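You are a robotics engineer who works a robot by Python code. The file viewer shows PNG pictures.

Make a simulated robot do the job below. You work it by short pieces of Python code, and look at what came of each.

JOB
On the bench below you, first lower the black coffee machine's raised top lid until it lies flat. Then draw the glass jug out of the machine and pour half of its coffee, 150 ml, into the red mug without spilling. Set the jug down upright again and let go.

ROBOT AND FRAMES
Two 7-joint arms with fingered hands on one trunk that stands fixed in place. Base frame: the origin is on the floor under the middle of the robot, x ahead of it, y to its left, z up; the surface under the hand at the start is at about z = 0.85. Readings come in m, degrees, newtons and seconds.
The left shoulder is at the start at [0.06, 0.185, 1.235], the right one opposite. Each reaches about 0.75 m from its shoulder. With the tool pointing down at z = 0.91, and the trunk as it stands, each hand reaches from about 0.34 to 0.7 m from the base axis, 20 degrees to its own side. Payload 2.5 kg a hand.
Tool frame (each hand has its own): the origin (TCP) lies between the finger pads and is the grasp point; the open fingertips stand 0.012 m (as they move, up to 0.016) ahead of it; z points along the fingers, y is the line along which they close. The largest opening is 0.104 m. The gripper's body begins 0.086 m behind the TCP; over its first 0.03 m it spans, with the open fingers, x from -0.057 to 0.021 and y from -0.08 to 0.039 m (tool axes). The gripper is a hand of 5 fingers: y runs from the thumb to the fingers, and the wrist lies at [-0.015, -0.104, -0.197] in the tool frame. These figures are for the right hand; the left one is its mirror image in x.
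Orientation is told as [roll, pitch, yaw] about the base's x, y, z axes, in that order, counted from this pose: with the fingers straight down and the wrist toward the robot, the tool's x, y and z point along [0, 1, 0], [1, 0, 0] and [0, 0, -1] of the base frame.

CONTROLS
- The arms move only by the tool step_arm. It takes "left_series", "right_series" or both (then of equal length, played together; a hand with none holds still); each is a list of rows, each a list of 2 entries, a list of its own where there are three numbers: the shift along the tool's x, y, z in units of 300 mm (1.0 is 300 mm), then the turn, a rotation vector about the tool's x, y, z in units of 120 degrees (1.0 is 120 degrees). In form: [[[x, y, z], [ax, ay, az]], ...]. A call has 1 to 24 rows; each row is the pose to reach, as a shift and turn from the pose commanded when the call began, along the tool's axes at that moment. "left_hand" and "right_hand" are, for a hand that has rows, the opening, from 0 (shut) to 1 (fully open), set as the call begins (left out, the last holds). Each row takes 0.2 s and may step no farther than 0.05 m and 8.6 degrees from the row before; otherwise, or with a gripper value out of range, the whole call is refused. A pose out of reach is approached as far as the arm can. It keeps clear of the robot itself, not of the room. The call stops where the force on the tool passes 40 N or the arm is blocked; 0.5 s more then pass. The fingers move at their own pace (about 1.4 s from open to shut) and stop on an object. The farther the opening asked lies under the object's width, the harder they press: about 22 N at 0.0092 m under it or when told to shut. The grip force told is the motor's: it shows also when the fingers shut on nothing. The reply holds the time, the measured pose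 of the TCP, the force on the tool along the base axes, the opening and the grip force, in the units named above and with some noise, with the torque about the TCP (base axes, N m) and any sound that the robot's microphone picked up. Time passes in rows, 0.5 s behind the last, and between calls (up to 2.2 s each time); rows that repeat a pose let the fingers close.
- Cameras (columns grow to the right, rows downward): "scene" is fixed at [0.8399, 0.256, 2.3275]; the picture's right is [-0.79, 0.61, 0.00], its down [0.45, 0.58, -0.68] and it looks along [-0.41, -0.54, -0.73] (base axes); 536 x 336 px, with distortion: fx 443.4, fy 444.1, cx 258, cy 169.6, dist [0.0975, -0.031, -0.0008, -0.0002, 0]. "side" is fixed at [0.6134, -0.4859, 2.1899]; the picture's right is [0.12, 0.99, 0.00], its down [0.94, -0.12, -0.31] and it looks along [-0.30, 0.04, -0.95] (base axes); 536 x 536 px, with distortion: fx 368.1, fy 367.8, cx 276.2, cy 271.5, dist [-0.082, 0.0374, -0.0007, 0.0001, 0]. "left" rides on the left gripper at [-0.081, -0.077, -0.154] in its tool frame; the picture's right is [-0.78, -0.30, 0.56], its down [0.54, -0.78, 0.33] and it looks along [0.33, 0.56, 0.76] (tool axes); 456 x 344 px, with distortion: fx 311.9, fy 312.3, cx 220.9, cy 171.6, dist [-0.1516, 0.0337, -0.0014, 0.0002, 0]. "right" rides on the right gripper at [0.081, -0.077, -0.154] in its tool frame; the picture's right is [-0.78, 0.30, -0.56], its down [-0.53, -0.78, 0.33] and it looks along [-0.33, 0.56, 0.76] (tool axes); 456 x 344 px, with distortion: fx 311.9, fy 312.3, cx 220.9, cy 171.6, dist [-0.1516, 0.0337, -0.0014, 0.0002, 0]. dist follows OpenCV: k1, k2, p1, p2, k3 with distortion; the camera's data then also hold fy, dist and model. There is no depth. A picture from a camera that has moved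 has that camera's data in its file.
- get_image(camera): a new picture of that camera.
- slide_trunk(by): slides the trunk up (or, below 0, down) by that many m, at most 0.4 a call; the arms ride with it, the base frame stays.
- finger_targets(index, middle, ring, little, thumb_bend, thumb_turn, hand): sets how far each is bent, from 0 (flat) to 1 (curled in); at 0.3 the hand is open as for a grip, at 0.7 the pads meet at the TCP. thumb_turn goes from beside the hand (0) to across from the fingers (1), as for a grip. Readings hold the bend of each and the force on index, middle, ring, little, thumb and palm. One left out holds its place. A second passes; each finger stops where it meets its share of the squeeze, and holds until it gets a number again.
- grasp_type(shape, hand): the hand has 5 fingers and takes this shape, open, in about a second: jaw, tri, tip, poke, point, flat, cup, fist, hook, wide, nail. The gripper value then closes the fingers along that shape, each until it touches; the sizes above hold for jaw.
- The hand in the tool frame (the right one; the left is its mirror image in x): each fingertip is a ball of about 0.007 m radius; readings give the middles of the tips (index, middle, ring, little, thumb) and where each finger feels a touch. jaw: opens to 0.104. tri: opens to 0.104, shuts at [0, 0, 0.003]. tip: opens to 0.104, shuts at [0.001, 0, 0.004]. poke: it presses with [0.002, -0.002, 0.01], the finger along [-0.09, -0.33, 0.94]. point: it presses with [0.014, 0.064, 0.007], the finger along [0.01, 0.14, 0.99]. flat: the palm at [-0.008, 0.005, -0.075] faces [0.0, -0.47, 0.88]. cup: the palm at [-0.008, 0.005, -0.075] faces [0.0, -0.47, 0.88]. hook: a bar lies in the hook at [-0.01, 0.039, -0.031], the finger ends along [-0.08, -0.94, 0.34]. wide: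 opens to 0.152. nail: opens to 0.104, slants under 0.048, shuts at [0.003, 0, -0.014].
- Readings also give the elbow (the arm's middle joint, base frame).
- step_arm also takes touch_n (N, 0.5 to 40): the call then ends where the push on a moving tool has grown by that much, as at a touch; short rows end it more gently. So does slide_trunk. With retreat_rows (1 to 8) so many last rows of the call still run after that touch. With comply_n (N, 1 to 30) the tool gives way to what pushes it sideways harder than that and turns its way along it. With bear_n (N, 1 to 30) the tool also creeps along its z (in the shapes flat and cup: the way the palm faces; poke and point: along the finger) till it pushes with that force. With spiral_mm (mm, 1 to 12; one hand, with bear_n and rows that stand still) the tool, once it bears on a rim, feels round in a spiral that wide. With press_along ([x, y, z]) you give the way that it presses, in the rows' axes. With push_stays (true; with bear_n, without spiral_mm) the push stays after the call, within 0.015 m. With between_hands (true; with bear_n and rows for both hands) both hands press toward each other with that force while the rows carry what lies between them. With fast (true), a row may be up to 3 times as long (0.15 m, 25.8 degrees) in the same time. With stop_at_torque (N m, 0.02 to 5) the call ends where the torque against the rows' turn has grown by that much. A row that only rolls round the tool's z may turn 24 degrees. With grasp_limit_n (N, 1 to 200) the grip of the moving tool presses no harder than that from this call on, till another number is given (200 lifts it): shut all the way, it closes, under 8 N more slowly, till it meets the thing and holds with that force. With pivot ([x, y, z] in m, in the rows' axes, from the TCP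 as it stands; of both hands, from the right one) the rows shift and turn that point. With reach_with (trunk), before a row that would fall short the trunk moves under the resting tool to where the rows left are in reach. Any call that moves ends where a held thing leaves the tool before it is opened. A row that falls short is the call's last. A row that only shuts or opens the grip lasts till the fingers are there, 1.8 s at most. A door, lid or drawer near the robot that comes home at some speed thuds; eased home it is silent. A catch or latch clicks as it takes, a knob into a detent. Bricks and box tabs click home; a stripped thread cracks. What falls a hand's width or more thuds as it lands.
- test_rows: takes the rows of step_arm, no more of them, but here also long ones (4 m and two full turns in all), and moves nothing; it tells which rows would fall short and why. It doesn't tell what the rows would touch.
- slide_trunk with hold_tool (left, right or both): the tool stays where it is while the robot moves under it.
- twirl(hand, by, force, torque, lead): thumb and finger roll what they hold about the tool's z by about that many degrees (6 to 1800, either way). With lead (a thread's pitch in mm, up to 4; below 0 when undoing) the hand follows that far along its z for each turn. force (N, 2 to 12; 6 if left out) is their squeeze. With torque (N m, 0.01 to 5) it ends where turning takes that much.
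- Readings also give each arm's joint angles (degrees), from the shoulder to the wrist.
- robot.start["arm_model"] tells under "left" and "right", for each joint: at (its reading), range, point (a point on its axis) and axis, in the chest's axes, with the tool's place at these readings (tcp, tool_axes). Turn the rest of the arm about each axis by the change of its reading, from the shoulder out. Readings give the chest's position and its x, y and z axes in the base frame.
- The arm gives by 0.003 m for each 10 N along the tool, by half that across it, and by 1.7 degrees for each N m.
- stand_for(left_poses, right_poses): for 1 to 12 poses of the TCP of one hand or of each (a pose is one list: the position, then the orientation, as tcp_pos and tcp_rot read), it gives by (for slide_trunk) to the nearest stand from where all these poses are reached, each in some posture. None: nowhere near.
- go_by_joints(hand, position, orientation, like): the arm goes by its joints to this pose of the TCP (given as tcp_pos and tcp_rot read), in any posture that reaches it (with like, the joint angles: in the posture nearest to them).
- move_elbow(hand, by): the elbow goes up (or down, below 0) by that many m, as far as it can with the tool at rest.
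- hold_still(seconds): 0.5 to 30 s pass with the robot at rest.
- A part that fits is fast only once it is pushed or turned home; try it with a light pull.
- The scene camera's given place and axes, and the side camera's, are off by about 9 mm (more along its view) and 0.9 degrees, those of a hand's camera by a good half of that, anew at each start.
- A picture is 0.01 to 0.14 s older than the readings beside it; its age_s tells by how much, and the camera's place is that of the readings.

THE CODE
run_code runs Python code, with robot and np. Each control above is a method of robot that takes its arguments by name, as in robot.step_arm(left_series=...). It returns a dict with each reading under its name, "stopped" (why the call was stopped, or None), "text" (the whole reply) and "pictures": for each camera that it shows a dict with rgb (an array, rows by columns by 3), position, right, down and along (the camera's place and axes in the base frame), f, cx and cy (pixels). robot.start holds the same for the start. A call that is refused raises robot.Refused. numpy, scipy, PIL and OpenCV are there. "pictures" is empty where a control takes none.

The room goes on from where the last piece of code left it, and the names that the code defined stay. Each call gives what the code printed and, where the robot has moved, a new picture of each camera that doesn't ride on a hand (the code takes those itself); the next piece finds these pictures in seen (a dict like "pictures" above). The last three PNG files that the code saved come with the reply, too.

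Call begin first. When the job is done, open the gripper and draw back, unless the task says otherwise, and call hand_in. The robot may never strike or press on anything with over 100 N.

Request:
begin()

```text
The code runs in /workdir/runs/start0.
clock: 0.0
left_tcp_pos: [0.2654, -0.0111, 1.4815]
left_tcp_rot: [-0.1, 0.2, -0.1]
left_wrist_force: [-1.0, -0.8, 1.3]
left_ft_torque: [0.03, -0.02, -0.01]
left_grip_width: 0.1035
left_finger_force: 0.0
left_shape: jaw
left_bend: [0.3, 0.3, 0.3, 0.3, 0.3, 0.97]
left_finger forces: [0.0, 0.1, 0.1, 0.1, 0.0, 0.0]
left_fingertips: [[-0.0051, 0.0582, 0.0022], [0.0113, 0.0581, 0.0034], [0.0279, 0.0594, 0.0], [0.0429, 0.0568, -0.0197], [-0.0002, -0.0595, 0.0014]]
left_joint angles: [167.5, 4.2, -90.3, 52.7, -57.2, 115.2, -123.9]
left_elbow: [0.1157, 0.1834, 1.497]
right_tcp_pos: [0.2152, -0.318, 1.4814]
right_tcp_rot: [0.1, -0.1, -0.1]
right_wrist_force: [0.4, 0.3, -0.5]
right_ft_torque: [-0.01, -0.02, 0.03]
right_grip_width: 0.104
right_finger_force: 0.0
right_shape: jaw
right_bend: [0.3, 0.3, 0.3, 0.3, 0.3, 0.97]
right_finger forces: [0.0, 0.0, 0.0, 0.1, 0.1, 0.1]
right_fingertips: [[0.0066, 0.0581, 0.0029], [-0.0108, 0.059, 0.0038], [-0.0279, 0.0593, -0.0001], [-0.043, 0.0565, -0.0196], [-0.0001, -0.0584, 0.0023]]
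right_joint angles: [20.3, 142.2, 33.0, 62.8, 134.5, -114.5, 6.6]
right_elbow: [-0.0029, -0.3421, 1.4482]
trunk travel left (down, up): [-0.79, 0.06]
chest position: [0.0005, -0.0026, 1.2345]
chest axes: [[1.0, -0.0004, -0.0012], [0.0004, 1.0, 0.0016], [0.0012, -0.0016, 1.0]]
at 0 s; pictures: scene, side
```

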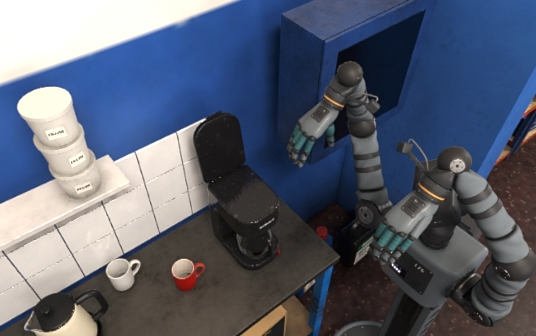

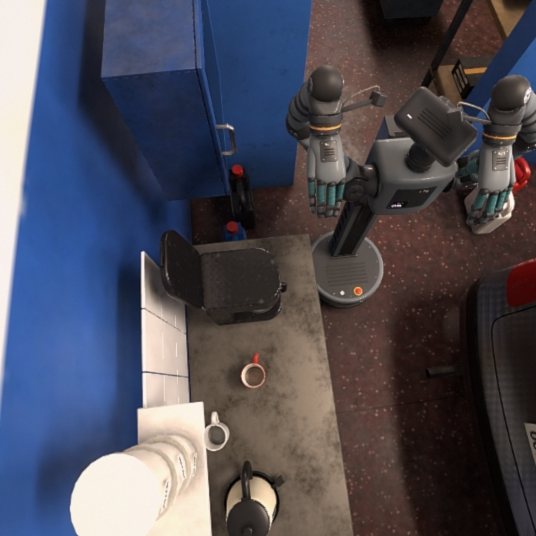

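```python
import numpy as np, cv2
from PIL import Image
print(robot.start.keys())
for k,v in robot.start['pictures'].items():
    print(k,{a:b for a,b in v.items() if a!='rgb'})
print(robot.start['arm_model'])
def save(rgb,name,crop=None,s=3):
    im=Image.fromarray(np.asarray(rgb).astype(np.uint8))
    if crop: im=im.crop(crop)
    im=im.resize((int(im.width*s),int(im.height*s)),Image.BICUBIC)
    im.save(name)
P=robot.start['pictures']
save(P['scene']['rgb'],'a.png',(140,90,360,310),4.5)
save(P['side']['rgb'],'b.png',(130,200,350,420),4.5)
l=robot.get_image(camera='left'); r=robot.get_image(camera='right')
print(l.keys()); print(l['text'])
save(np.hstack([l['pictures']['left']['rgb'],r['pictures']['right']['rgb']]),'c.png',None,1.7)
```

```text
dict_keys(['stopped', 'text', 'clock', 'left_tcp_pos', 'left_tcp_rot', 'left_wrist_force', 'left_ft_torque', 'left_grip_width', 'left_finger_force', 'left_shape', 'left_bend', 'left_finger forces', 'left_fingertips', 'left_joint angles', 'left_elbow', 'right_tcp_pos', 'right_tcp_rot', 'right_wrist_force', 'right_ft_torque', 'right_grip_width', 'right_finger_force', 'right_shape', 'right_bend', 'right_finger forces', 'right_fingertips', 'right_joint angles', 'right_elbow', 'trunk travel left (down, up)', 'chest position', 'chest axes', 'pictures', 'arm_model'])
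scene {'position': array([0.8399, 0.256 , 2.3275]), 'right': array([-0.7935,  0.6085,  0.    ]), 'down': array([ 0.4461,  0.5817, -0.6802]), 'along': array([-0.4139, -0.5398, -0.733 ]), 'f': 443.4, 'cx': 258.0, 'cy': 169.6, 'fy': 444.1, 'dist': array([ 0.0975, -0.031 , -0.0008, -0.0002,  0.    ]), 'model': 'radial', 'age_s': 0.062}
right {'position': array([ 0.1381, -0.2372,  1.6342]), 'right': array([ 0.294 , -0.7779,  0.5554]), 'down': array([-0.7783, -0.5321, -0.3333]), 'along': array([ 0.5548, -0.3343, -0.7618]), 'f': 311.9, 'cx': 220.9, 'cy': 171.6, 'fy': 312.3, 'dist': array([-0.1516,  0.0337, -0.0014,  0.0002,  0.    ]), 'model': 'radial', 'age_s': 0.05}
left {'position': array([ 0.1878, -0.0927,  1.6348]), 'right': array([-0.2955, -0.777 , -0.5558]), 'down': array([-0.7769,  0.534 , -0.3336]), 'along': array([ 0.556 ,  0.3332, -0.7615]), 'f': 311.9, 'cx': 220.9, 'cy': 171.6, 'fy': 312.3, 'dist': array([-0.1516,  0.0337, -0.0014,  0.0002,  0.    ]), 'model': 'radial', 'age_s': 0.051}
side {'position': array([ 0.6134, -0.4859,  2.1899]), 'right': array([0.1234, 0.9924, 0.    ]), 'down': array([ 0.945 , -0.1175, -0.3051]), 'along': array([-0.3028,  0.0377, -0.9523]), 'f': 368.1, 'cx': 276.2, 'cy': 271.5, 'fy': 367.8, 'dist': array([-0.082 ,  0.0374, -0.0007,  0.0001,  0.    ]), 'model': 'radial', 'age_s': 0.064}
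{'left': {'at': [167.54, 4.15, -90.3, 52.71, -57.15, 115.17, -123.87], 'range': [[-66.0, 170.0], [-23.0, 147.0], [-147.0, 147.0], [2.0, 144.0], [-164.0, 164.0], [-115.0, 115.0], [-172.0, 172.0]], 'point': [[0.0585, 0.1268, -0.0002], [0.0585, 0.187, -0.0003], [0.0759, 0.193, 0.0786], [0.1167, 0.187, 0.2641], [0.1318, 0.1392, 0.3316], [0.1571, 0.0094, 0.4437], [0.1903, 0.0092, 0.3998]], 'axis': [[0.0, -1.0, 0.0016], [-0.9767, 0.0003, 0.2146], [-0.214, -0.074, -0.974], [0.9766, 0.0048, -0.215], [-0.1461, 0.7485, -0.6468], [0.6623, 0.5597, 0.4981], [-0.603, 0.0036, 0.7977]], 'slides': [False, False, False, False, False, False, False], 'tcp': [0.2619, -0.0065, 0.2467], 'tool_axes': [[-0.0001, 1.0, -0.0046], [1.0, 0.0001, 0.0015], [0.0015, -0.0046, -1.0]]}, 'right': {'at': [20.3, 142.24, 33.03, 62.79, 134.48, -114.53, 6.6], 'range': [[-66.0, 170.0], [-23.0, 147.0], [-147.0, 147.0], [2.0, 144.0], [-164.0, 164.0], [-115.0, 115.0], [-172.0, 172.0]], 'point': [[0.0585, -0.1228, 0.0002], [0.0585, -0.183, 0.0003], [0.0362, -0.2325, 0.0604], [-0.0024, -0.3394, 0.2128], [0.025, -0.3457, 0.292], [0.1064, -0.3276, 0.444], [0.1396, -0.3276, 0.4001]], 'axis': [[0.0, -1.0, 0.0016], [-0.9375, -0.0006, -0.348], [-0.2751, -0.6112, 0.7421], [-0.6897, 0.6633, 0.2905], [0.4699, 0.1046, 0.8765], [0.0901, -0.9934, 0.0703], [0.6038, -0.0016, -0.7971]], 'slides': [False, False, False, False, False, False, False], 'tcp': [0.2114, -0.3129, 0.247], 'tool_axes': [[0.0015, 1.0, -0.0009], [1.0, -0.0015, 0.0025], [0.0025, -0.0009, -1.0]]}}
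dict_keys(['stopped', 'text', 'taken', 'pictures'])
taken
at 0 s; pictures: a.png, b.png, c.png
```

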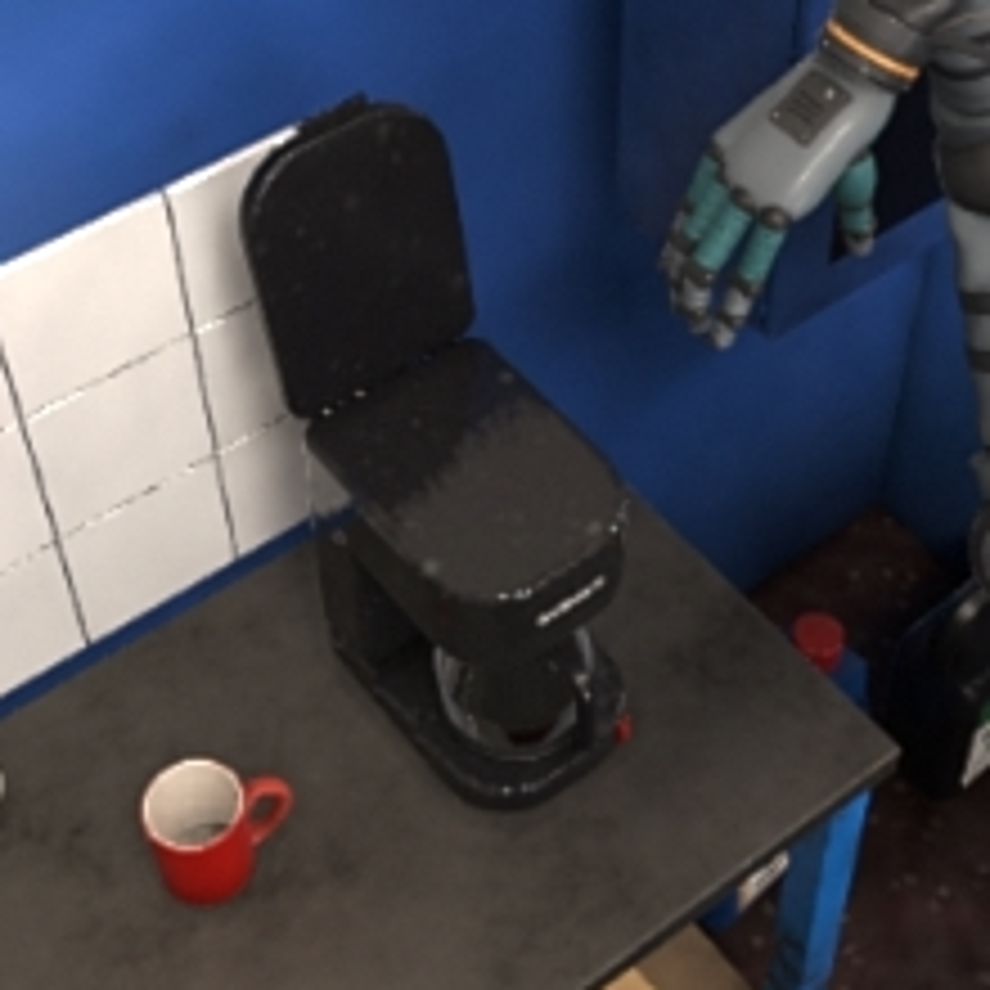

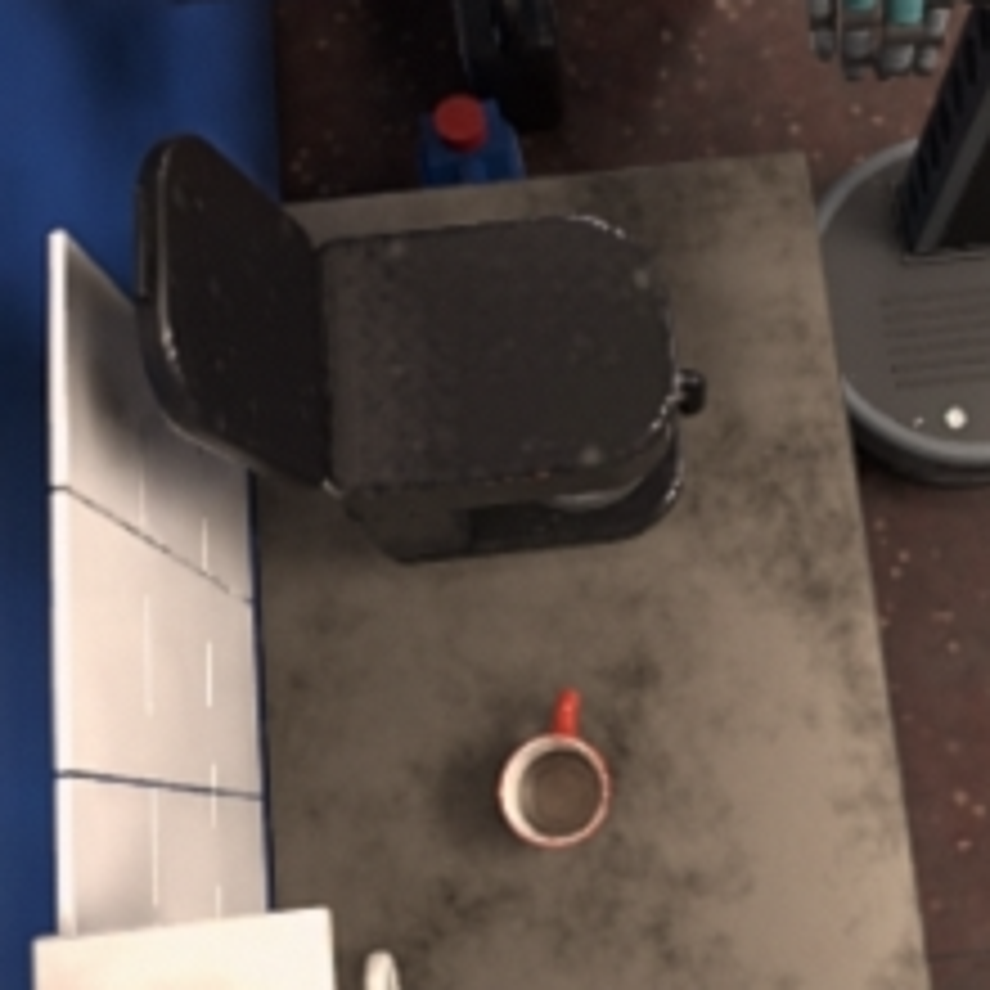

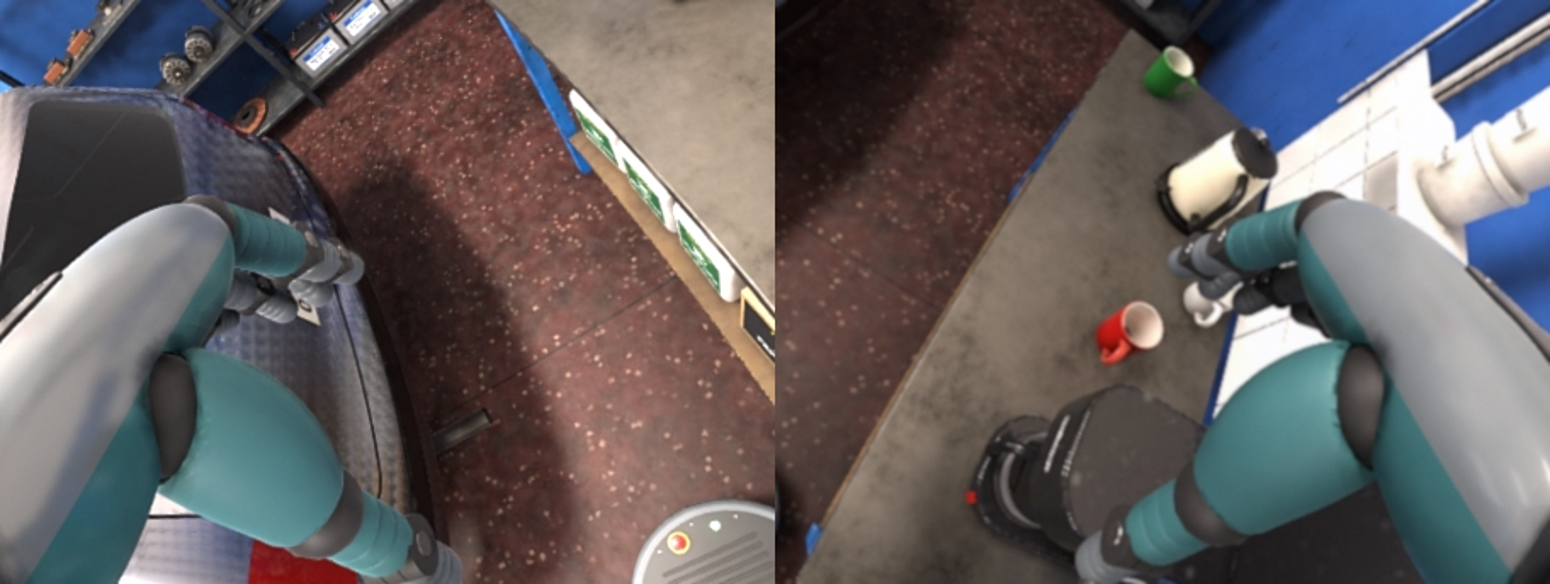

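```python
from scipy.spatial.transform import Rotation as Rot
def K(c): return np.array([[c['f'],0,c['cx']],[0,c.get('fy',c['f']),c['cy']],[0,0,1.]])
def Rc(c): 
    M=np.array([c['right'],c['down'],c['along']],float)
    u,s,vt=np.linalg.svd(M); return u@vt
def proj(c,p):
    p=np.atleast_2d(np.array(p,float)); q=(p-c['position'])@Rc(c).T
    o,_=cv2.projectPoints(q,np.zeros(3),np.zeros(3),K(c),np.array(c['dist'],float))
    return o.reshape(-1,2)
def ray(c,uv):
    n=cv2.undistortPointsIter(np.array([[uv]],float),K(c),np.array(c['dist'],float),None,None,(3,100,1e-9)).ravel()
    d=Rc(c).T@np.array([n[0],n[1],1]); return np.array(c['position'],float),d/np.linalg.norm(d)
def tri(*obs):
    A=np.zeros((3,3));b=np.zeros(3);rs=[]
    for c,uv in obs:
        o,d=ray(c,uv);M=np.eye(3)-np.outer(d,d);A+=M;b+=M@o;rs.append((o,M))
    p=np.linalg.solve(A,b)
    return p.round(4),[round(float(np.linalg.norm(M@(p-o))),4) for o,M in rs]
def onplane(c,uv,val,ax=2):
    o,d=ray(c,uv); return (o+d*(val-o[ax])/d[ax]).round(4)
sc=P['scene'];sd=P['side'];R0=r['pictures']['right']
A=lambda x,y:(140+(x+.5)/4.5-.5,90+(y+.5)/4.5-.5)
B=lambda x,y:(130+(x+.5)/4.5-.5,200+(y+.5)/4.5-.5)
C=lambda x,y:((x+.5)/1.7-.5-456,(y+.5)/1.7-.5)
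print('bench corner',tri((sc,A(900,750)),(sd,B(806,152))))
print('mug rim',tri((sc,A(193,803)),(sd,B(554,791))),tri((sc,A(193,803)),(sd,B(554,791)),(R0,C(1142,325))))
print('hinge +x',tri((sc,A(305,420)),(sd,B(335,492))))
print('hinge -x',tri((sc,A(477,335)),(sd,B(320,245))))
print('spot+x',tri((sc,A(432,567)),(sd,B(591,455))))
print('spot-x',tri((sc,A(594,527)),(sd,B(642,279))))
print('spot back',tri((sc,A(506,377)),(sd,B(397,248))))
print('tile top corner',tri((sc,A(300,128)),(sd,B(58,232))))
print('lid tab -x',tri((sc,A(362,95)),(sd,B(140,180))))
print('lid tab +x',tri((sc,A(298,124)),(sd,B(138,298))))
print('switch',tri((sc,A(624,729)),(R0,C(971,497))))
print('base back +x',tri((sc,A(335,655)),(sd,B(400,560))))
for u in [(806,152),(930,985),(285,203),(262,800),(250,480)]: print(u,onplane(sd,B(*u),0.85))
for u in [(900,750),(590,985),(625,485),(0,720),(300,540)]: print(u,onplane(sc,A(*u),0.85))
```

```text
bench corner (array([ 0.0392, -0.2838,  0.8493]), [0.0061, 0.0061])
mug rim (array([ 0.5584, -0.5563,  0.9363]), [0.0048, 0.0048]) (array([ 0.5631, -0.5471,  0.9554]), [0.0062, 0.0095, 0.0081])
hinge +x (array([ 0.3657, -0.6621,  1.1595]), [0.0064, 0.0064])
hinge -x (array([ 0.1944, -0.6648,  1.1446]), [0.0029, 0.0029])
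spot+x (array([ 0.3594, -0.4987,  1.1398]), [0.0038, 0.0038])
spot-x (array([ 0.2444, -0.4514,  1.1453]), [0.0043, 0.0043])
spot back (array([ 0.2034, -0.6131,  1.1449]), [0.0027, 0.0027])
tile top corner (array([ 0.2563, -0.782 ,  1.3273]), [0.0118, 0.0118])
lid tab -x (array([ 0.2501, -0.7148,  1.394 ]), [0.0015, 0.0015])
lid tab +x (array([ 0.3093, -0.7172,  1.3923]), [0.0038, 0.0038])
switch (array([ 0.2289, -0.4186,  0.9015]), [0.0017, 0.0017])
base back +x (array([ 0.356 , -0.6706,  0.8269]), [0.0021, 0.0021])
(806, 152) [ 0.0459 -0.2856  0.85  ]
(930, 985) [ 0.7394 -0.2937  0.85  ]
(285, 203) [ 0.0372 -0.7441  0.85  ]
(262, 800) [ 0.5395 -0.7916  0.85  ]
(250, 480) [ 0.2809 -0.7868  0.85  ]
(900, 750) [ 0.0328 -0.2831  0.85  ]
(590, 985) [ 0.3733 -0.2793  0.85  ]
(625, 485) [ 0.0347 -0.6494  0.85  ]
(0, 720) [ 0.6248 -0.776   0.85  ]
(300, 540) [ 0.3164 -0.7827  0.85  ]
at 0 s; pictures: none, as the robot has not moved
```

```python
print('cab top front +x',tri((sc,(323,40)),(sd,(196,68))))
print('cab top back +x',tri((sc,(281,14)),(sd,(101,77))))
print('cab bottom front +x',tri((sc,(310,164)),(sd,(229,195))))
print('shelf front -x',tri((sc,(131,184)),(sd,(203,402))))
print('shelf back -x',tri((sc,(108,155)),(sd,(138,409))))
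print('white mug',tri((sc,(118,268)),(sd,(216,436))))
AM=robot.start['arm_model']
def fk_chain(hand,q,chest=np.array([0.0005,-0.0026,1.2345]),CA=np.eye(3)):
    m=AM[hand];R=np.eye(3);t=np.zeros(3);pts=[];axs=[]
    for i in range(7):
        a=np.array(m['axis'][i],float);a/=np.linalg.norm(a);p=np.array(m['point'][i])
        pts.append(R@p+t);axs.append(R@a)
        th=np.radians(q[i]-m['at'][i]);Kx=np.array([[0,-a[2],a[1]],[a[2],0,-a[0]],[-a[1],a[0],0]])
        Ri=np.eye(3)+np.sin(th)*Kx+(1-np.cos(th))*Kx@Kx
        t=R@(p-Ri@p)+t;R=R@Ri
    T=np.array(m['tool_axes']).T
    return CA@(R@np.array(m['tcp'])+t)+chest, CA@R@T, np.array(pts)@CA.T+chest, np.array(axs)@CA.T
R_down=np.array([[0,1,0],[1,0,0],[0,0,-1.]]).T
def rpy2R(rpy): return Rot.from_euler('xyz',rpy,degrees=True).as_matrix()@R_down
def R2rpy(R): return Rot.from_matrix(R@R_down.T).as_euler('xyz',degrees=True)
def ik(hand,p,R,q0,dz=0,it=80):
    m=AM[hand];lo,hi=np.array(m['range']).T;q=np.array(q0,float);ch=np.array([0.0005,-0.0026,1.2345+dz])
    for k in range(it):
        pp,RR,pts,axs=fk_chain(hand,q,ch)
        e=np.r_[p-pp,0.3*Rot.from_matrix(R@RR.T).as_rotvec()]
        if np.linalg.norm(e)<2e-4: break
        J=np.vstack([np.cross(axs,pp-pts).T,0.3*axs.T])
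        for _ in range(2):
            dq=J.T@np.linalg.solve(J@J.T+1e-4*np.eye(6),e)
            blk=((q<=lo+1e-6)&(dq<0))|((q>=hi-1e-6)&(dq>0))
            if not blk.any(): break
            J=J*(~blk)
        dq=np.degrees(dq);dq*=min(1,20/np.abs(dq).max())
        q=np.clip(q+dq,lo,hi)
    return q,np.linalg.norm(e),pts
for h in ['left','right']:
    pp,RR,pts,axs=fk_chain(h,robot.start[h+'_joint angles']);print(pp,R2rpy(RR));print(pts.round(3)); print(RR.T@(pts[5]-pp),RR.T@(pts[6]-pp), RR.T@axs[6])
save(P['scene']['rgb'],'a.png',None,2.6)
save(P['side']['rgb'],'b.png',None,2.2)
g=np.clip((P['scene']['rgb']/255.)**0.55*255,0,255)
save(g,'c.png',(205,200,295,280),11)
```

```text
cab top front +x (array([-0.0392, -0.5739,  1.6066]), [0.003, 0.003])
cab top back +x (array([-0.0429, -0.7739,  1.605 ]), [0.0009, 0.0009])
cab bottom front +x (array([-0.0416, -0.5676,  1.0724]), [0.0052, 0.0052])
shelf front -x (array([ 0.6186, -0.6466,  1.3476]), [0.0049, 0.0049])
shelf back -x (array([ 0.6196, -0.788 ,  1.3549]), [0.0026, 0.0026])
white mug (array([ 0.7337, -0.6924,  0.9401]), [0.0026, 0.0026])
[ 0.26269358 -0.00865063  1.48128094] [-0.27688179 -0.0666652   0.04213917]
[[0.059 0.124 1.234]
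 [0.059 0.184 1.234]
 [0.076 0.19  1.313]
 [0.117 0.185 1.499]
 [0.133 0.137 1.566]
 [0.158 0.007 1.678]
 [0.191 0.007 1.634]]
[ 0.01500427 -0.10450291 -0.19723034] [ 0.0150029  -0.07136878 -0.15327962] [-9.12024055e-06 -6.01818963e-01 -7.98642124e-01]
[ 0.21205301 -0.31562667  1.48137315] [-0.00049131 -0.14592503 -0.07181202]
[[ 0.059 -0.125  1.235]
 [ 0.059 -0.186  1.235]
 [ 0.037 -0.235  1.295]
 [-0.002 -0.342  1.447]
 [ 0.026 -0.349  1.526]
 [ 0.107 -0.331  1.678]
 [ 0.14  -0.33   1.634]]
[-0.0150348  -0.10448545 -0.19724927] [-0.01494549 -0.0713952  -0.15326627] [2.30906303e-05 6.01826077e-01 7.98632739e-01]
at 0 s; pictures: a.png, b.png, c.png
```

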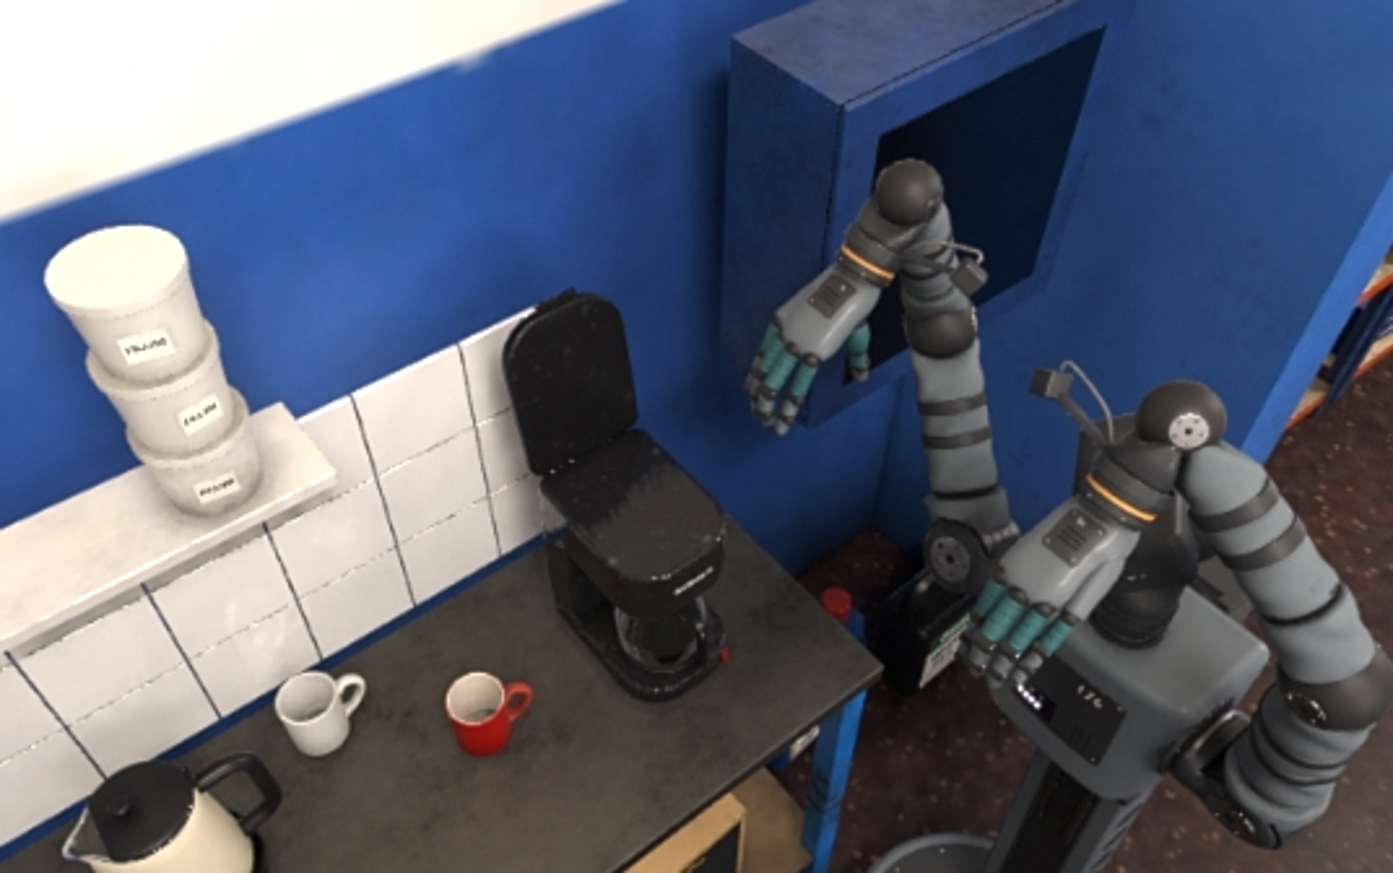

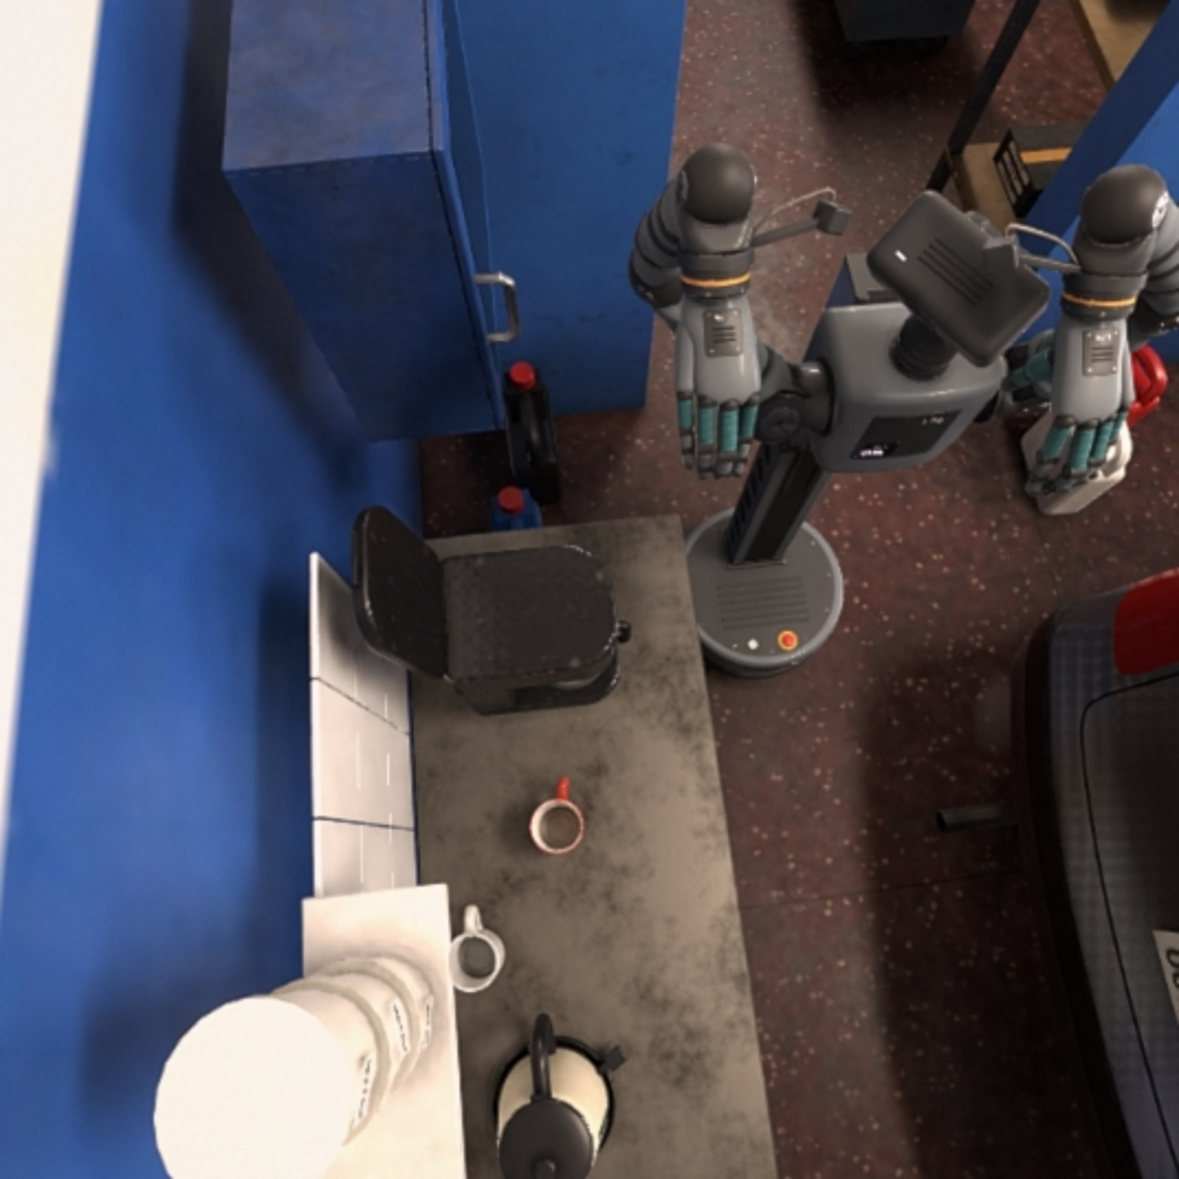

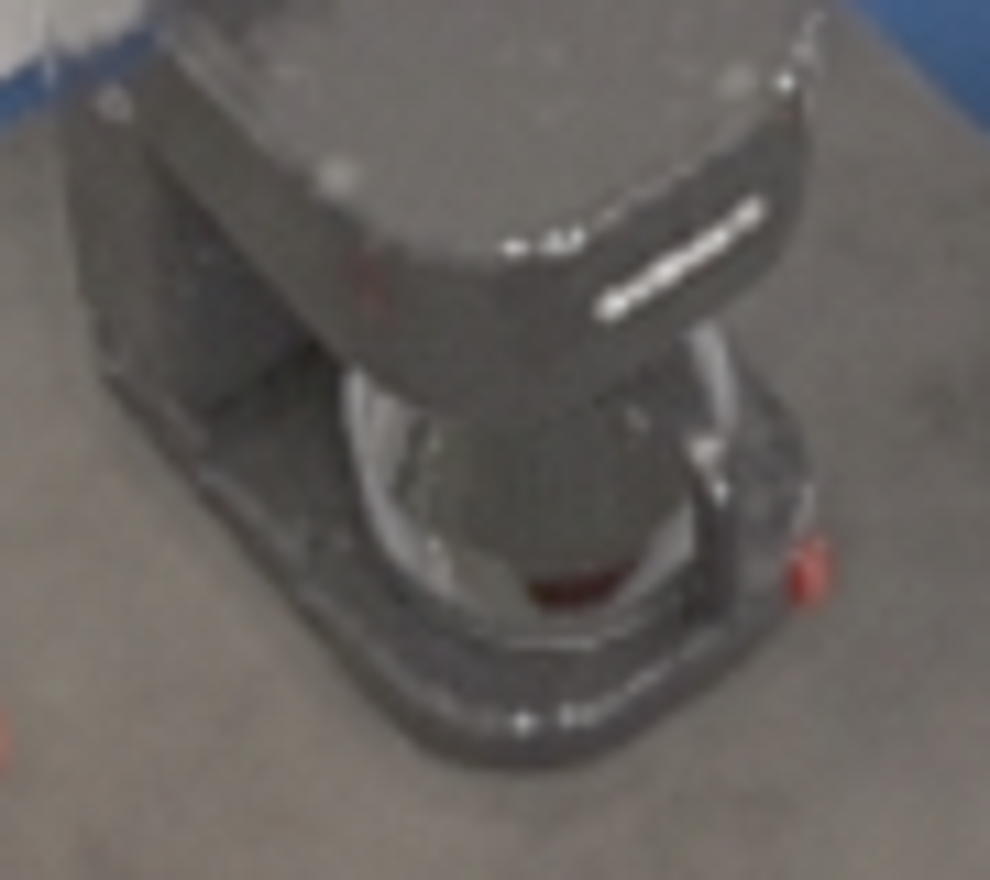

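```python
S=dict(robot.start)
def upd(res,show=True):
    global S
    for k,v in res.items():
        if k not in('pictures',): S[k]=v
    if res.get('stopped'): print('STOPPED:',res['stopped'])
    return res
def pose(h): return np.array(S[h+'_tcp_pos'],float),rpy2R(S[h+'_tcp_rot'])
def info(h):
    print(h,'t',S['clock'],'p',S[h+'_tcp_pos'],'rot',S[h+'_tcp_rot'],'F',S[h+'_wrist_force'],'T',S[h+'_ft_torque'],'w',S[h+'_grip_width'],'gf',S[h+'_finger_force'],'\n  q',S[h+'_joint angles'],'elb',S[h+'_elbow'],'chest',S['chest position'],'ff',S[h+'_finger forces'],'bend',S[h+'_bend'])
def interp(p0,R0,p1,R1,dp=0.035,da=6,ease=False):
    rv=Rot.from_matrix(R1@R0.T).as_rotvec()
    n=int(max(1,np.ceil(max(np.linalg.norm(p1-p0)/dp,np.degrees(np.linalg.norm(rv))/da))))
    ts=np.arange(1,n+1)/n
    if ease:
        n=int(np.ceil(n*1.57))+1; ts=(1-np.cos(np.pi*np.arange(1,n+1)/n))/2
    return [(p0+(p1-p0)*t,Rot.from_rotvec(rv*t).as_matrix()@R0) for t in ts]
def torows(p0,R0,ps):
    return [[(R0.T@(p-p0)/0.3).tolist(),(np.degrees(Rot.from_matrix(R0.T@R).as_rotvec())/120).tolist()] for p,R in ps]
def play(h,ps,grip=None,base=None,**kw):
    p0,R0=base if base is not None else pose(h)
    res=None
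    for i in range(0,len(ps),24):
        ch=ps[i:i+24]; a={h+'_series':torows(p0,R0,ch)}
        if grip is not None: a[h+'_hand']=grip
        res=upd(robot.step_arm(**a,**kw))
        if res.get('stopped'): break
        p0,R0=ch[-1]
    return res
def move(h,p=None,R=None,dp=0.035,da=6,grip=None,ease=False,**kw):
    p0,R0=pose(h); p=p0 if p is None else np.array(p,float); R=R0 if R is None else R
    return play(h,interp(p0,R0,p,R,dp,da,ease),grip,**kw)
def test(h,ps):
    p0,R0=pose(h); return robot.test_rows(**{h+'_series':torows(p0,R0,ps)})['text']
BOX={'bench':([0.035,-0.8,0.0],[1.8,-0.28,0.85]),'wall':([-1,-1.2,0],[2,-0.775,3]),'cab':([-0.7,-0.8,1.06],[-0.035,-0.52,1.62]),
'shelf':([0.615,-0.8,1.3],[1.5,-0.64,1.8]),'mach':([0.19,-0.675,0.85],[0.37,-0.425,1.155]),'lid':([0.19,-0.73,1.15],[0.37,-0.655,1.40]),
'handle':([0.27,-0.44,0.88],[0.31,-0.385,1.03]),'mug':([0.49,-0.6,0.85],[0.605,-0.505,0.955]),'wmug':([0.66,-0.74,0.85],[0.78,-0.64,0.95]),'kettle':([0.75,-0.7,0.85],[1.0,-0.5,1.1]),'car':([0.1,0.5,0],[2,2,1.3])}
HS=np.array([[-0.015,-0.104,-0.197,.045],[-0.015,-0.071,-0.153,.04],[-0.015,-0.04,-0.115,.038],[-0.03,-0.005,-0.09,.028],[0,-0.005,-0.09,.028],[-0.04,0.03,-0.065,.02],[0.005,0.03,-0.065,.02],[0.006,0.06,-0.03,.013],[-0.043,0.055,-0.04,.013],[0.006,0.059,0,.012],[-0.028,0.06,0,.012],[0,-0.058,0,.012],[0,-0.05,-0.04,.017],[0,-0.035,-0.075,.022],[0.085,-0.083,-0.165,.028],[0.04,-0.09,-0.175,.012]])
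def spheres(h,q,dz=0):
    pp,RR,pts,axs=fk_chain(h,q,np.array([0.0005,-0.0026,1.2345+dz]))
    H=HS.copy()
    if h=='left':H[:,0]*=-1
    o=[np.c_[H[:,:3]@RR.T+pp,H[:,3]]]
    for a,b,r in[(pts[1],pts[3],.055),(pts[3],pts[5],.05)]:
        o.append(np.array([np.r_[a+(b-a)*t,r] for t in np.linspace(0,1,6)]))
    return np.vstack(o)
def clear(h,q,dz=0,skip=(),sub=slice(None)):
    s=spheres(h,q,dz)[sub];best=(9,None)
    for k,(lo,hi) in BOX.items():
        if k in skip: continue
        d=np.linalg.norm(np.maximum(0,np.maximum(np.array(lo)-s[:,:3],s[:,:3]-np.array(hi))),axis=1)-s[:,3]
        if d.min()<best[0]:best=(round(float(d.min()),3),k,int(d.argmin()))
    return best
def bodyclear(h,q,dz=0):
    s=spheres(h,q,dz);s=np.vstack([s[:len(HS)],s[len(HS)+3:]]);b=9
    for lo,hi in[([-0.09,-0.125,1.0+dz],[0.125,0.125,1.31+dz]),([-0.06,-0.1,1.3+dz],[0.14,0.1,1.52+dz]),([-0.12,-0.06,0],[0.02,0.06,1.1+dz])]:
        d=np.linalg.norm(np.maximum(0,np.maximum(np.array(lo)-s[:,:3],s[:,:3]-np.array(hi))),axis=1)-s[:,3];b=min(b,d.min())
    return round(float(b),3)
def margin(h,q):
    lo,hi=np.array(AM[h]['range']).T; return round(float(np.minimum(q-lo,hi-q).min()),1)
CAM={}
for h in['left','right']:
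    c=robot.start['pictures'][h];p,R=pose(h)
    CAM[h]=(R.T@(c['position']-p),R.T@Rc(c).T,c);print(CAM[h][:2])
def campose(h,cpos,target,roll,uv):
    t,Rtc,c=CAM[h]
    o,d=ray(c,uv);dc=Rc(c)@d
    w=np.array(target,float)-cpos;w/=np.linalg.norm(w)
    def fr(z,up):
        x=np.cross(z,up);x/=np.linalg.norm(x);return np.array([x,np.cross(z,x),z]).T
    Rw=Rot.from_rotvec(w*np.radians(roll)).as_matrix()@fr(w,np.array([0,0,1.]))@fr(dc,np.array([0,-1.,0])).T
    R=Rw@Rtc.T
    return np.array(cpos)-R@t,R
rng=np.random.default_rng(0)
def sols(h,p,R,dz=0,n=12,seeds=()):
    lo,hi=np.array(AM[h]['range']).T;out=[]
    for q0 in list(seeds)+[lo+(hi-lo)*rng.uniform(.1,.9,7) for _ in range(n)]:
        q,e,pts=ik(h,p,R,q0,dz,40)
        if e<1e-3: out.append(q)
    return out
import time;t0=time.time()
for roll in range(-180,180,30):
    p,R=campose('left',np.array([0.36,-0.10,1.05]),[0.29,-0.45,0.98],roll,(320,150))
    ss=sols('left',p,R,n=8)
    ss=sorted(ss,key=lambda q:-min(margin('left',q),500*bodyclear('left',q)))
    print(roll,p.round(3),R2rpy(R).round(),[(q.round().tolist(),margin('left',q),clear('left',q),bodyclear('left',q)) for q in ss[:2]])
print(time.time()-t0)
```

```text
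(array([-0.08200227, -0.07799211, -0.1528858 ]), array([[-0.77658277,  0.53325048,  0.33550429],
       [-0.29219265, -0.7766465 ,  0.55807139],
       [ 0.55816007,  0.33535673,  0.75894216]]))
(array([ 0.08093211, -0.0769741 , -0.15279356]), array([[-0.77639692, -0.53405166, -0.33465899],
       [ 0.29629909, -0.77795683,  0.5540668 ],
       [-0.55625054,  0.33101661,  0.76224231]]))
-180 [ 0.267 -0.266  1.062] [ 113.   56. -154.] [([83.0, 5.0, -110.0, 106.0, 36.0, -2.0, -105.0], 28.3, (0.096, 'handle', 9), 0.059), ([30.0, 1.0, -60.0, 106.0, -113.0, 56.0, -0.0], 23.7, (0.096, 'handle', 9), -0.0)]
-150 [ 0.254 -0.256  1.027] [ 174.   72. -104.] [([73.0, 8.0, -112.0, 105.0, -10.0, -6.0, -100.0], 30.6, (0.099, 'handle', 9), 0.057), ([64.0, 10.0, -103.0, 105.0, 54.0, -10.0, -171.0], 0.7, (0.099, 'handle', 9), 0.054)]
-120 [ 0.259 -0.25   0.989] [-121.   57.  -50.] [([61.0, 10.0, -107.0, 97.0, -42.0, -0.0, -109.0], 33.2, (0.065, 'bench', 10), 0.051), ([21.0, 6.0, -62.0, 97.0, -109.0, 41.0, -79.0], 29.3, (0.065, 'bench', 10), 0.011)]
-90 [ 0.283 -0.248  0.959] [-99.  32. -39.] [([57.0, 8.0, -106.0, 82.0, -164.0, -12.0, -20.0], 0.2, (0.042, 'bench', 10), 0.043), ([57.0, 8.0, -106.0, 82.0, -164.0, -12.0, -19.0], 0.0, (0.042, 'bench', 10), 0.043)]
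-60 [ 0.319 -0.252  0.944] [-84.   6. -40.] [([67.0, -2.0, -123.0, 64.0, -133.0, -32.0, -63.0], 20.7, (0.045, 'bench', 8), 0.036), ([35.0, 0.0, -66.0, 64.0, 119.0, -37.0, -2.0], 23.3, (0.045, 'bench', 8), 0.003)]
-30 [ 0.356 -0.261  0.948] [-68. -19. -48.] [([66.0, -8.0, -119.0, 46.0, -147.0, -43.0, -75.0], 14.5, (0.08, 'bench', 8), 0.025), ([61.0, -7.0, -109.0, 46.0, 17.0, 41.0, 112.0], 16.4, (0.08, 'bench', 8), 0.023)]
0 [ 0.385 -0.271  0.971] [-44. -40. -66.] [([69.0, -16.0, -125.0, 31.0, -145.0, -55.0, -94.0], 6.8, (0.086, 'bench', 11), 0.02), ([58.0, -13.0, -82.0, 31.0, -19.0, 53.0, 101.0], 9.6, (0.086, 'bench', 11), 0.011)]
30 [ 0.399 -0.281  1.006] [  -5.  -49. -100.] [([62.0, -14.0, -76.0, 33.0, -29.0, 56.0, 81.0], 8.7, (0.092, 'handle', 9), 0.016), ([73.0, -15.0, -111.0, 33.0, 17.0, 55.0, 67.0], 7.9, (0.092, 'handle', 9), 0.025)]
60 [ 0.393 -0.287  1.043] [  36.  -41. -135.] [([70.0, -8.0, -86.0, 50.0, -20.0, 48.0, 58.0], 14.6, (0.084, 'handle', 9), 0.031), ([75.0, -9.0, -97.0, 50.0, -4.0, 47.0, 51.0], 14.4, (0.084, 'handle', 9), 0.035)]
90 [ 0.369 -0.288  1.074] [  61.  -20. -154.] [([71.0, -3.0, -83.0, 68.0, 145.0, -40.0, -135.0], 18.8, (0.083, 'handle', 9), 0.04), ([67.0, -3.0, -78.0, 68.0, -43.0, 42.0, 49.0], 19.8, (0.083, 'handle', 9), 0.037)]
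120 [ 0.334 -0.284  1.089] [  77.    5. -162.] [([85.0, 2.0, -101.0, 86.0, -12.0, 24.0, 7.0], 24.7, (0.085, 'handle', 9), 0.054), ([110.0, -11.0, -131.0, 86.0, -115.0, -38.0, 135.0], 12.4, (0.085, 'handle', 9), 0.031)]
150 [ 0.297 -0.276  1.084] [  91.   31. -164.] [([72.0, 6.0, -91.0, 99.0, -70.0, 22.0, 24.0], 29.1, (0.087, 'handle', 9), 0.055), ([71.0, 6.0, -90.0, 99.0, -71.0, 23.0, 25.0], 29.1, (0.087, 'handle', 9), 0.054)]
2.7821505069732666
at 0 s; pictures: none, as the robot has not moved
```

```python
def dzt(): return S['chest position'][2]-1.2345
def jpath(h,q1,n=12,skip=()):
    q0=np.array(S[h+'_joint angles'])
    for t in np.linspace(0,1,n):
        q=q0+(np.array(q1)-q0)*t;pp=fk_chain(h,q,np.array(S['chest position']))[0]
        print(round(t,2),pp.round(3),clear(h,q,dzt(),skip),bodyclear(h,q,dzt()))
def goj(h,p,R,q):
    res=upd(robot.go_by_joints(hand=h,position=[float(x) for x in p],orientation=[float(x) for x in R2rpy(R)],like=[float(x) for x in q]));info(h);return res
IM={}
def snap(cam,name,s=2.5,gam=0.7,crop=None):
    c=robot.get_image(camera=cam)['pictures'][cam];IM[name]=c
    save(np.clip((c['rgb']/255.)**gam*255,0,255),name+'.png',crop,s);return c
IM['sc0']=sc;IM['sd0']=sd;IM['r0']=R0
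p,R=campose('left',np.array([0.36,-0.08,1.06]),[0.29,-0.45,1.0],-150,(320,150))
q,e,_=ik('left',p,R,[73,8,-112,105,-10,-6,-100]);print(q,e)
jpath('left',q)
res=goj('left',p,R,q);print(res['text'])
snap('left','l1')
```

```text
[  72.77670945   12.46677785 -110.16376343  110.12626464  -10.71957407
   -5.60712819 -100.28568644] 3.87792554696293e-06
0.0 [ 0.263 -0.009  1.481] (0.262, 'car', 17) 0.001
0.09 [ 0.304 -0.045  1.438] (0.261, 'car', 17) 0.004
0.18 [ 0.331 -0.082  1.389] (0.259, 'car', 18) 0.034
0.27 [ 0.344 -0.116  1.339] (0.257, 'car', 18) 0.036
0.36 [ 0.346 -0.148  1.291] (0.255, 'car', 18) 0.038
0.45 [ 0.339 -0.175  1.249] (0.221, 'mach', 9) 0.044
0.55 [ 0.328 -0.199  1.212] (0.188, 'mach', 9) 0.053
0.64 [ 0.315 -0.217  1.18 ] (0.168, 'mach', 9) 0.061
0.73 [ 0.302 -0.231  1.149] (0.136, 'handle', 9) 0.066
0.82 [ 0.29  -0.239  1.117] (0.114, 'handle', 9) 0.069
0.91 [ 0.275 -0.241  1.082] (0.108, 'handle', 9) 0.068
1.0 [ 0.255 -0.238  1.043] (0.115, 'handle', 9) 0.065
left t 4.2 p [0.255, -0.2382, 1.0442] rot [173.2, 69.4, -103.9] F [-0.4, -0.2, -0.3] T [0.01, 0.0, 0.0] w 0.1039 gf 0.1 
  q [73.3, 12.4, -110.8, 111.1, -16.9, -6.7, -93.6] elb [0.3098, 0.2249, 1.1516] chest [0.0028, -0.0017, 1.2346] ff [0.1, 0.0, 0.1, 0.0, 0.0, 0.1] bend [0.3, 0.3, 0.3, 0.3, 0.3, 0.97]
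clock: 4.2
left_tcp_pos: [0.255, -0.2382, 1.0442]
left_tcp_rot: [173.2, 69.4, -103.9]
left_wrist_force: [-0.4, -0.2, -0.3]
left_ft_torque: [0.01, 0.0, 0.0]
left_grip_width: 0.1039
left_finger_force: 0.1
left_shape: jaw
left_bend: [0.3, 0.3, 0.3, 0.3, 0.3, 0.97]
left_finger forces: [0.1, 0.0, 0.1, 0.0, 0.0, 0.1]
left_fingertips: [[-0.0051, 0.0582, 0.0022], [0.0113, 0.0581, 0.0034], [0.0279, 0.0594, 0.0], [0.0429, 0.0568, -0.0197], [-0.0002, -0.0595, 0.0014]]
left_joint angles: [73.3, 12.4, -110.8, 111.1, -16.9, -6.7, -93.6]
left_elbow: [0.3098, 0.2249, 1.1516]
right_tcp_pos: [0.2154, -0.3178, 1.4816]
right_tcp_rot: [0.2, 0.0, -0.1]
right_wrist_force: [0.7, 0.2, 0.9]
right_ft_torque: [-0.06, 0.01, 0.0]
right_grip_width: 0.104
right_finger_force: 0.1
right_shape: jaw
right_bend: [0.3, 0.3, 0.3, 0.3, 0.3, 0.97]
right_finger forces: [0.0, 0.0, 0.0, 0.0, 0.1, 0.0]
right_fingertips: [[0.0066, 0.0581, 0.0029], [-0.0108, 0.059, 0.0038], [-0.0279, 0.0593, -0.0001], [-0.043, 0.0565, -0.0196], [-0.0001, -0.0584, 0.0023]]
right_joint angles: [20.3, 142.4, 33.1, 62.5, 134.6, -114.8, 6.6]
right_elbow: [-0.0029, -0.3392, 1.4477]
trunk travel left (down, up): [-0.79, 0.06]
chest position: [0.0028, -0.0017, 1.2346]
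chest axes: [[1.0, 0.0, -0.002], [0.0, 1.0, 0.0017], [0.002, -0.0017, 1.0]]
at 4 s; pictures: scene, side, l1.png
```

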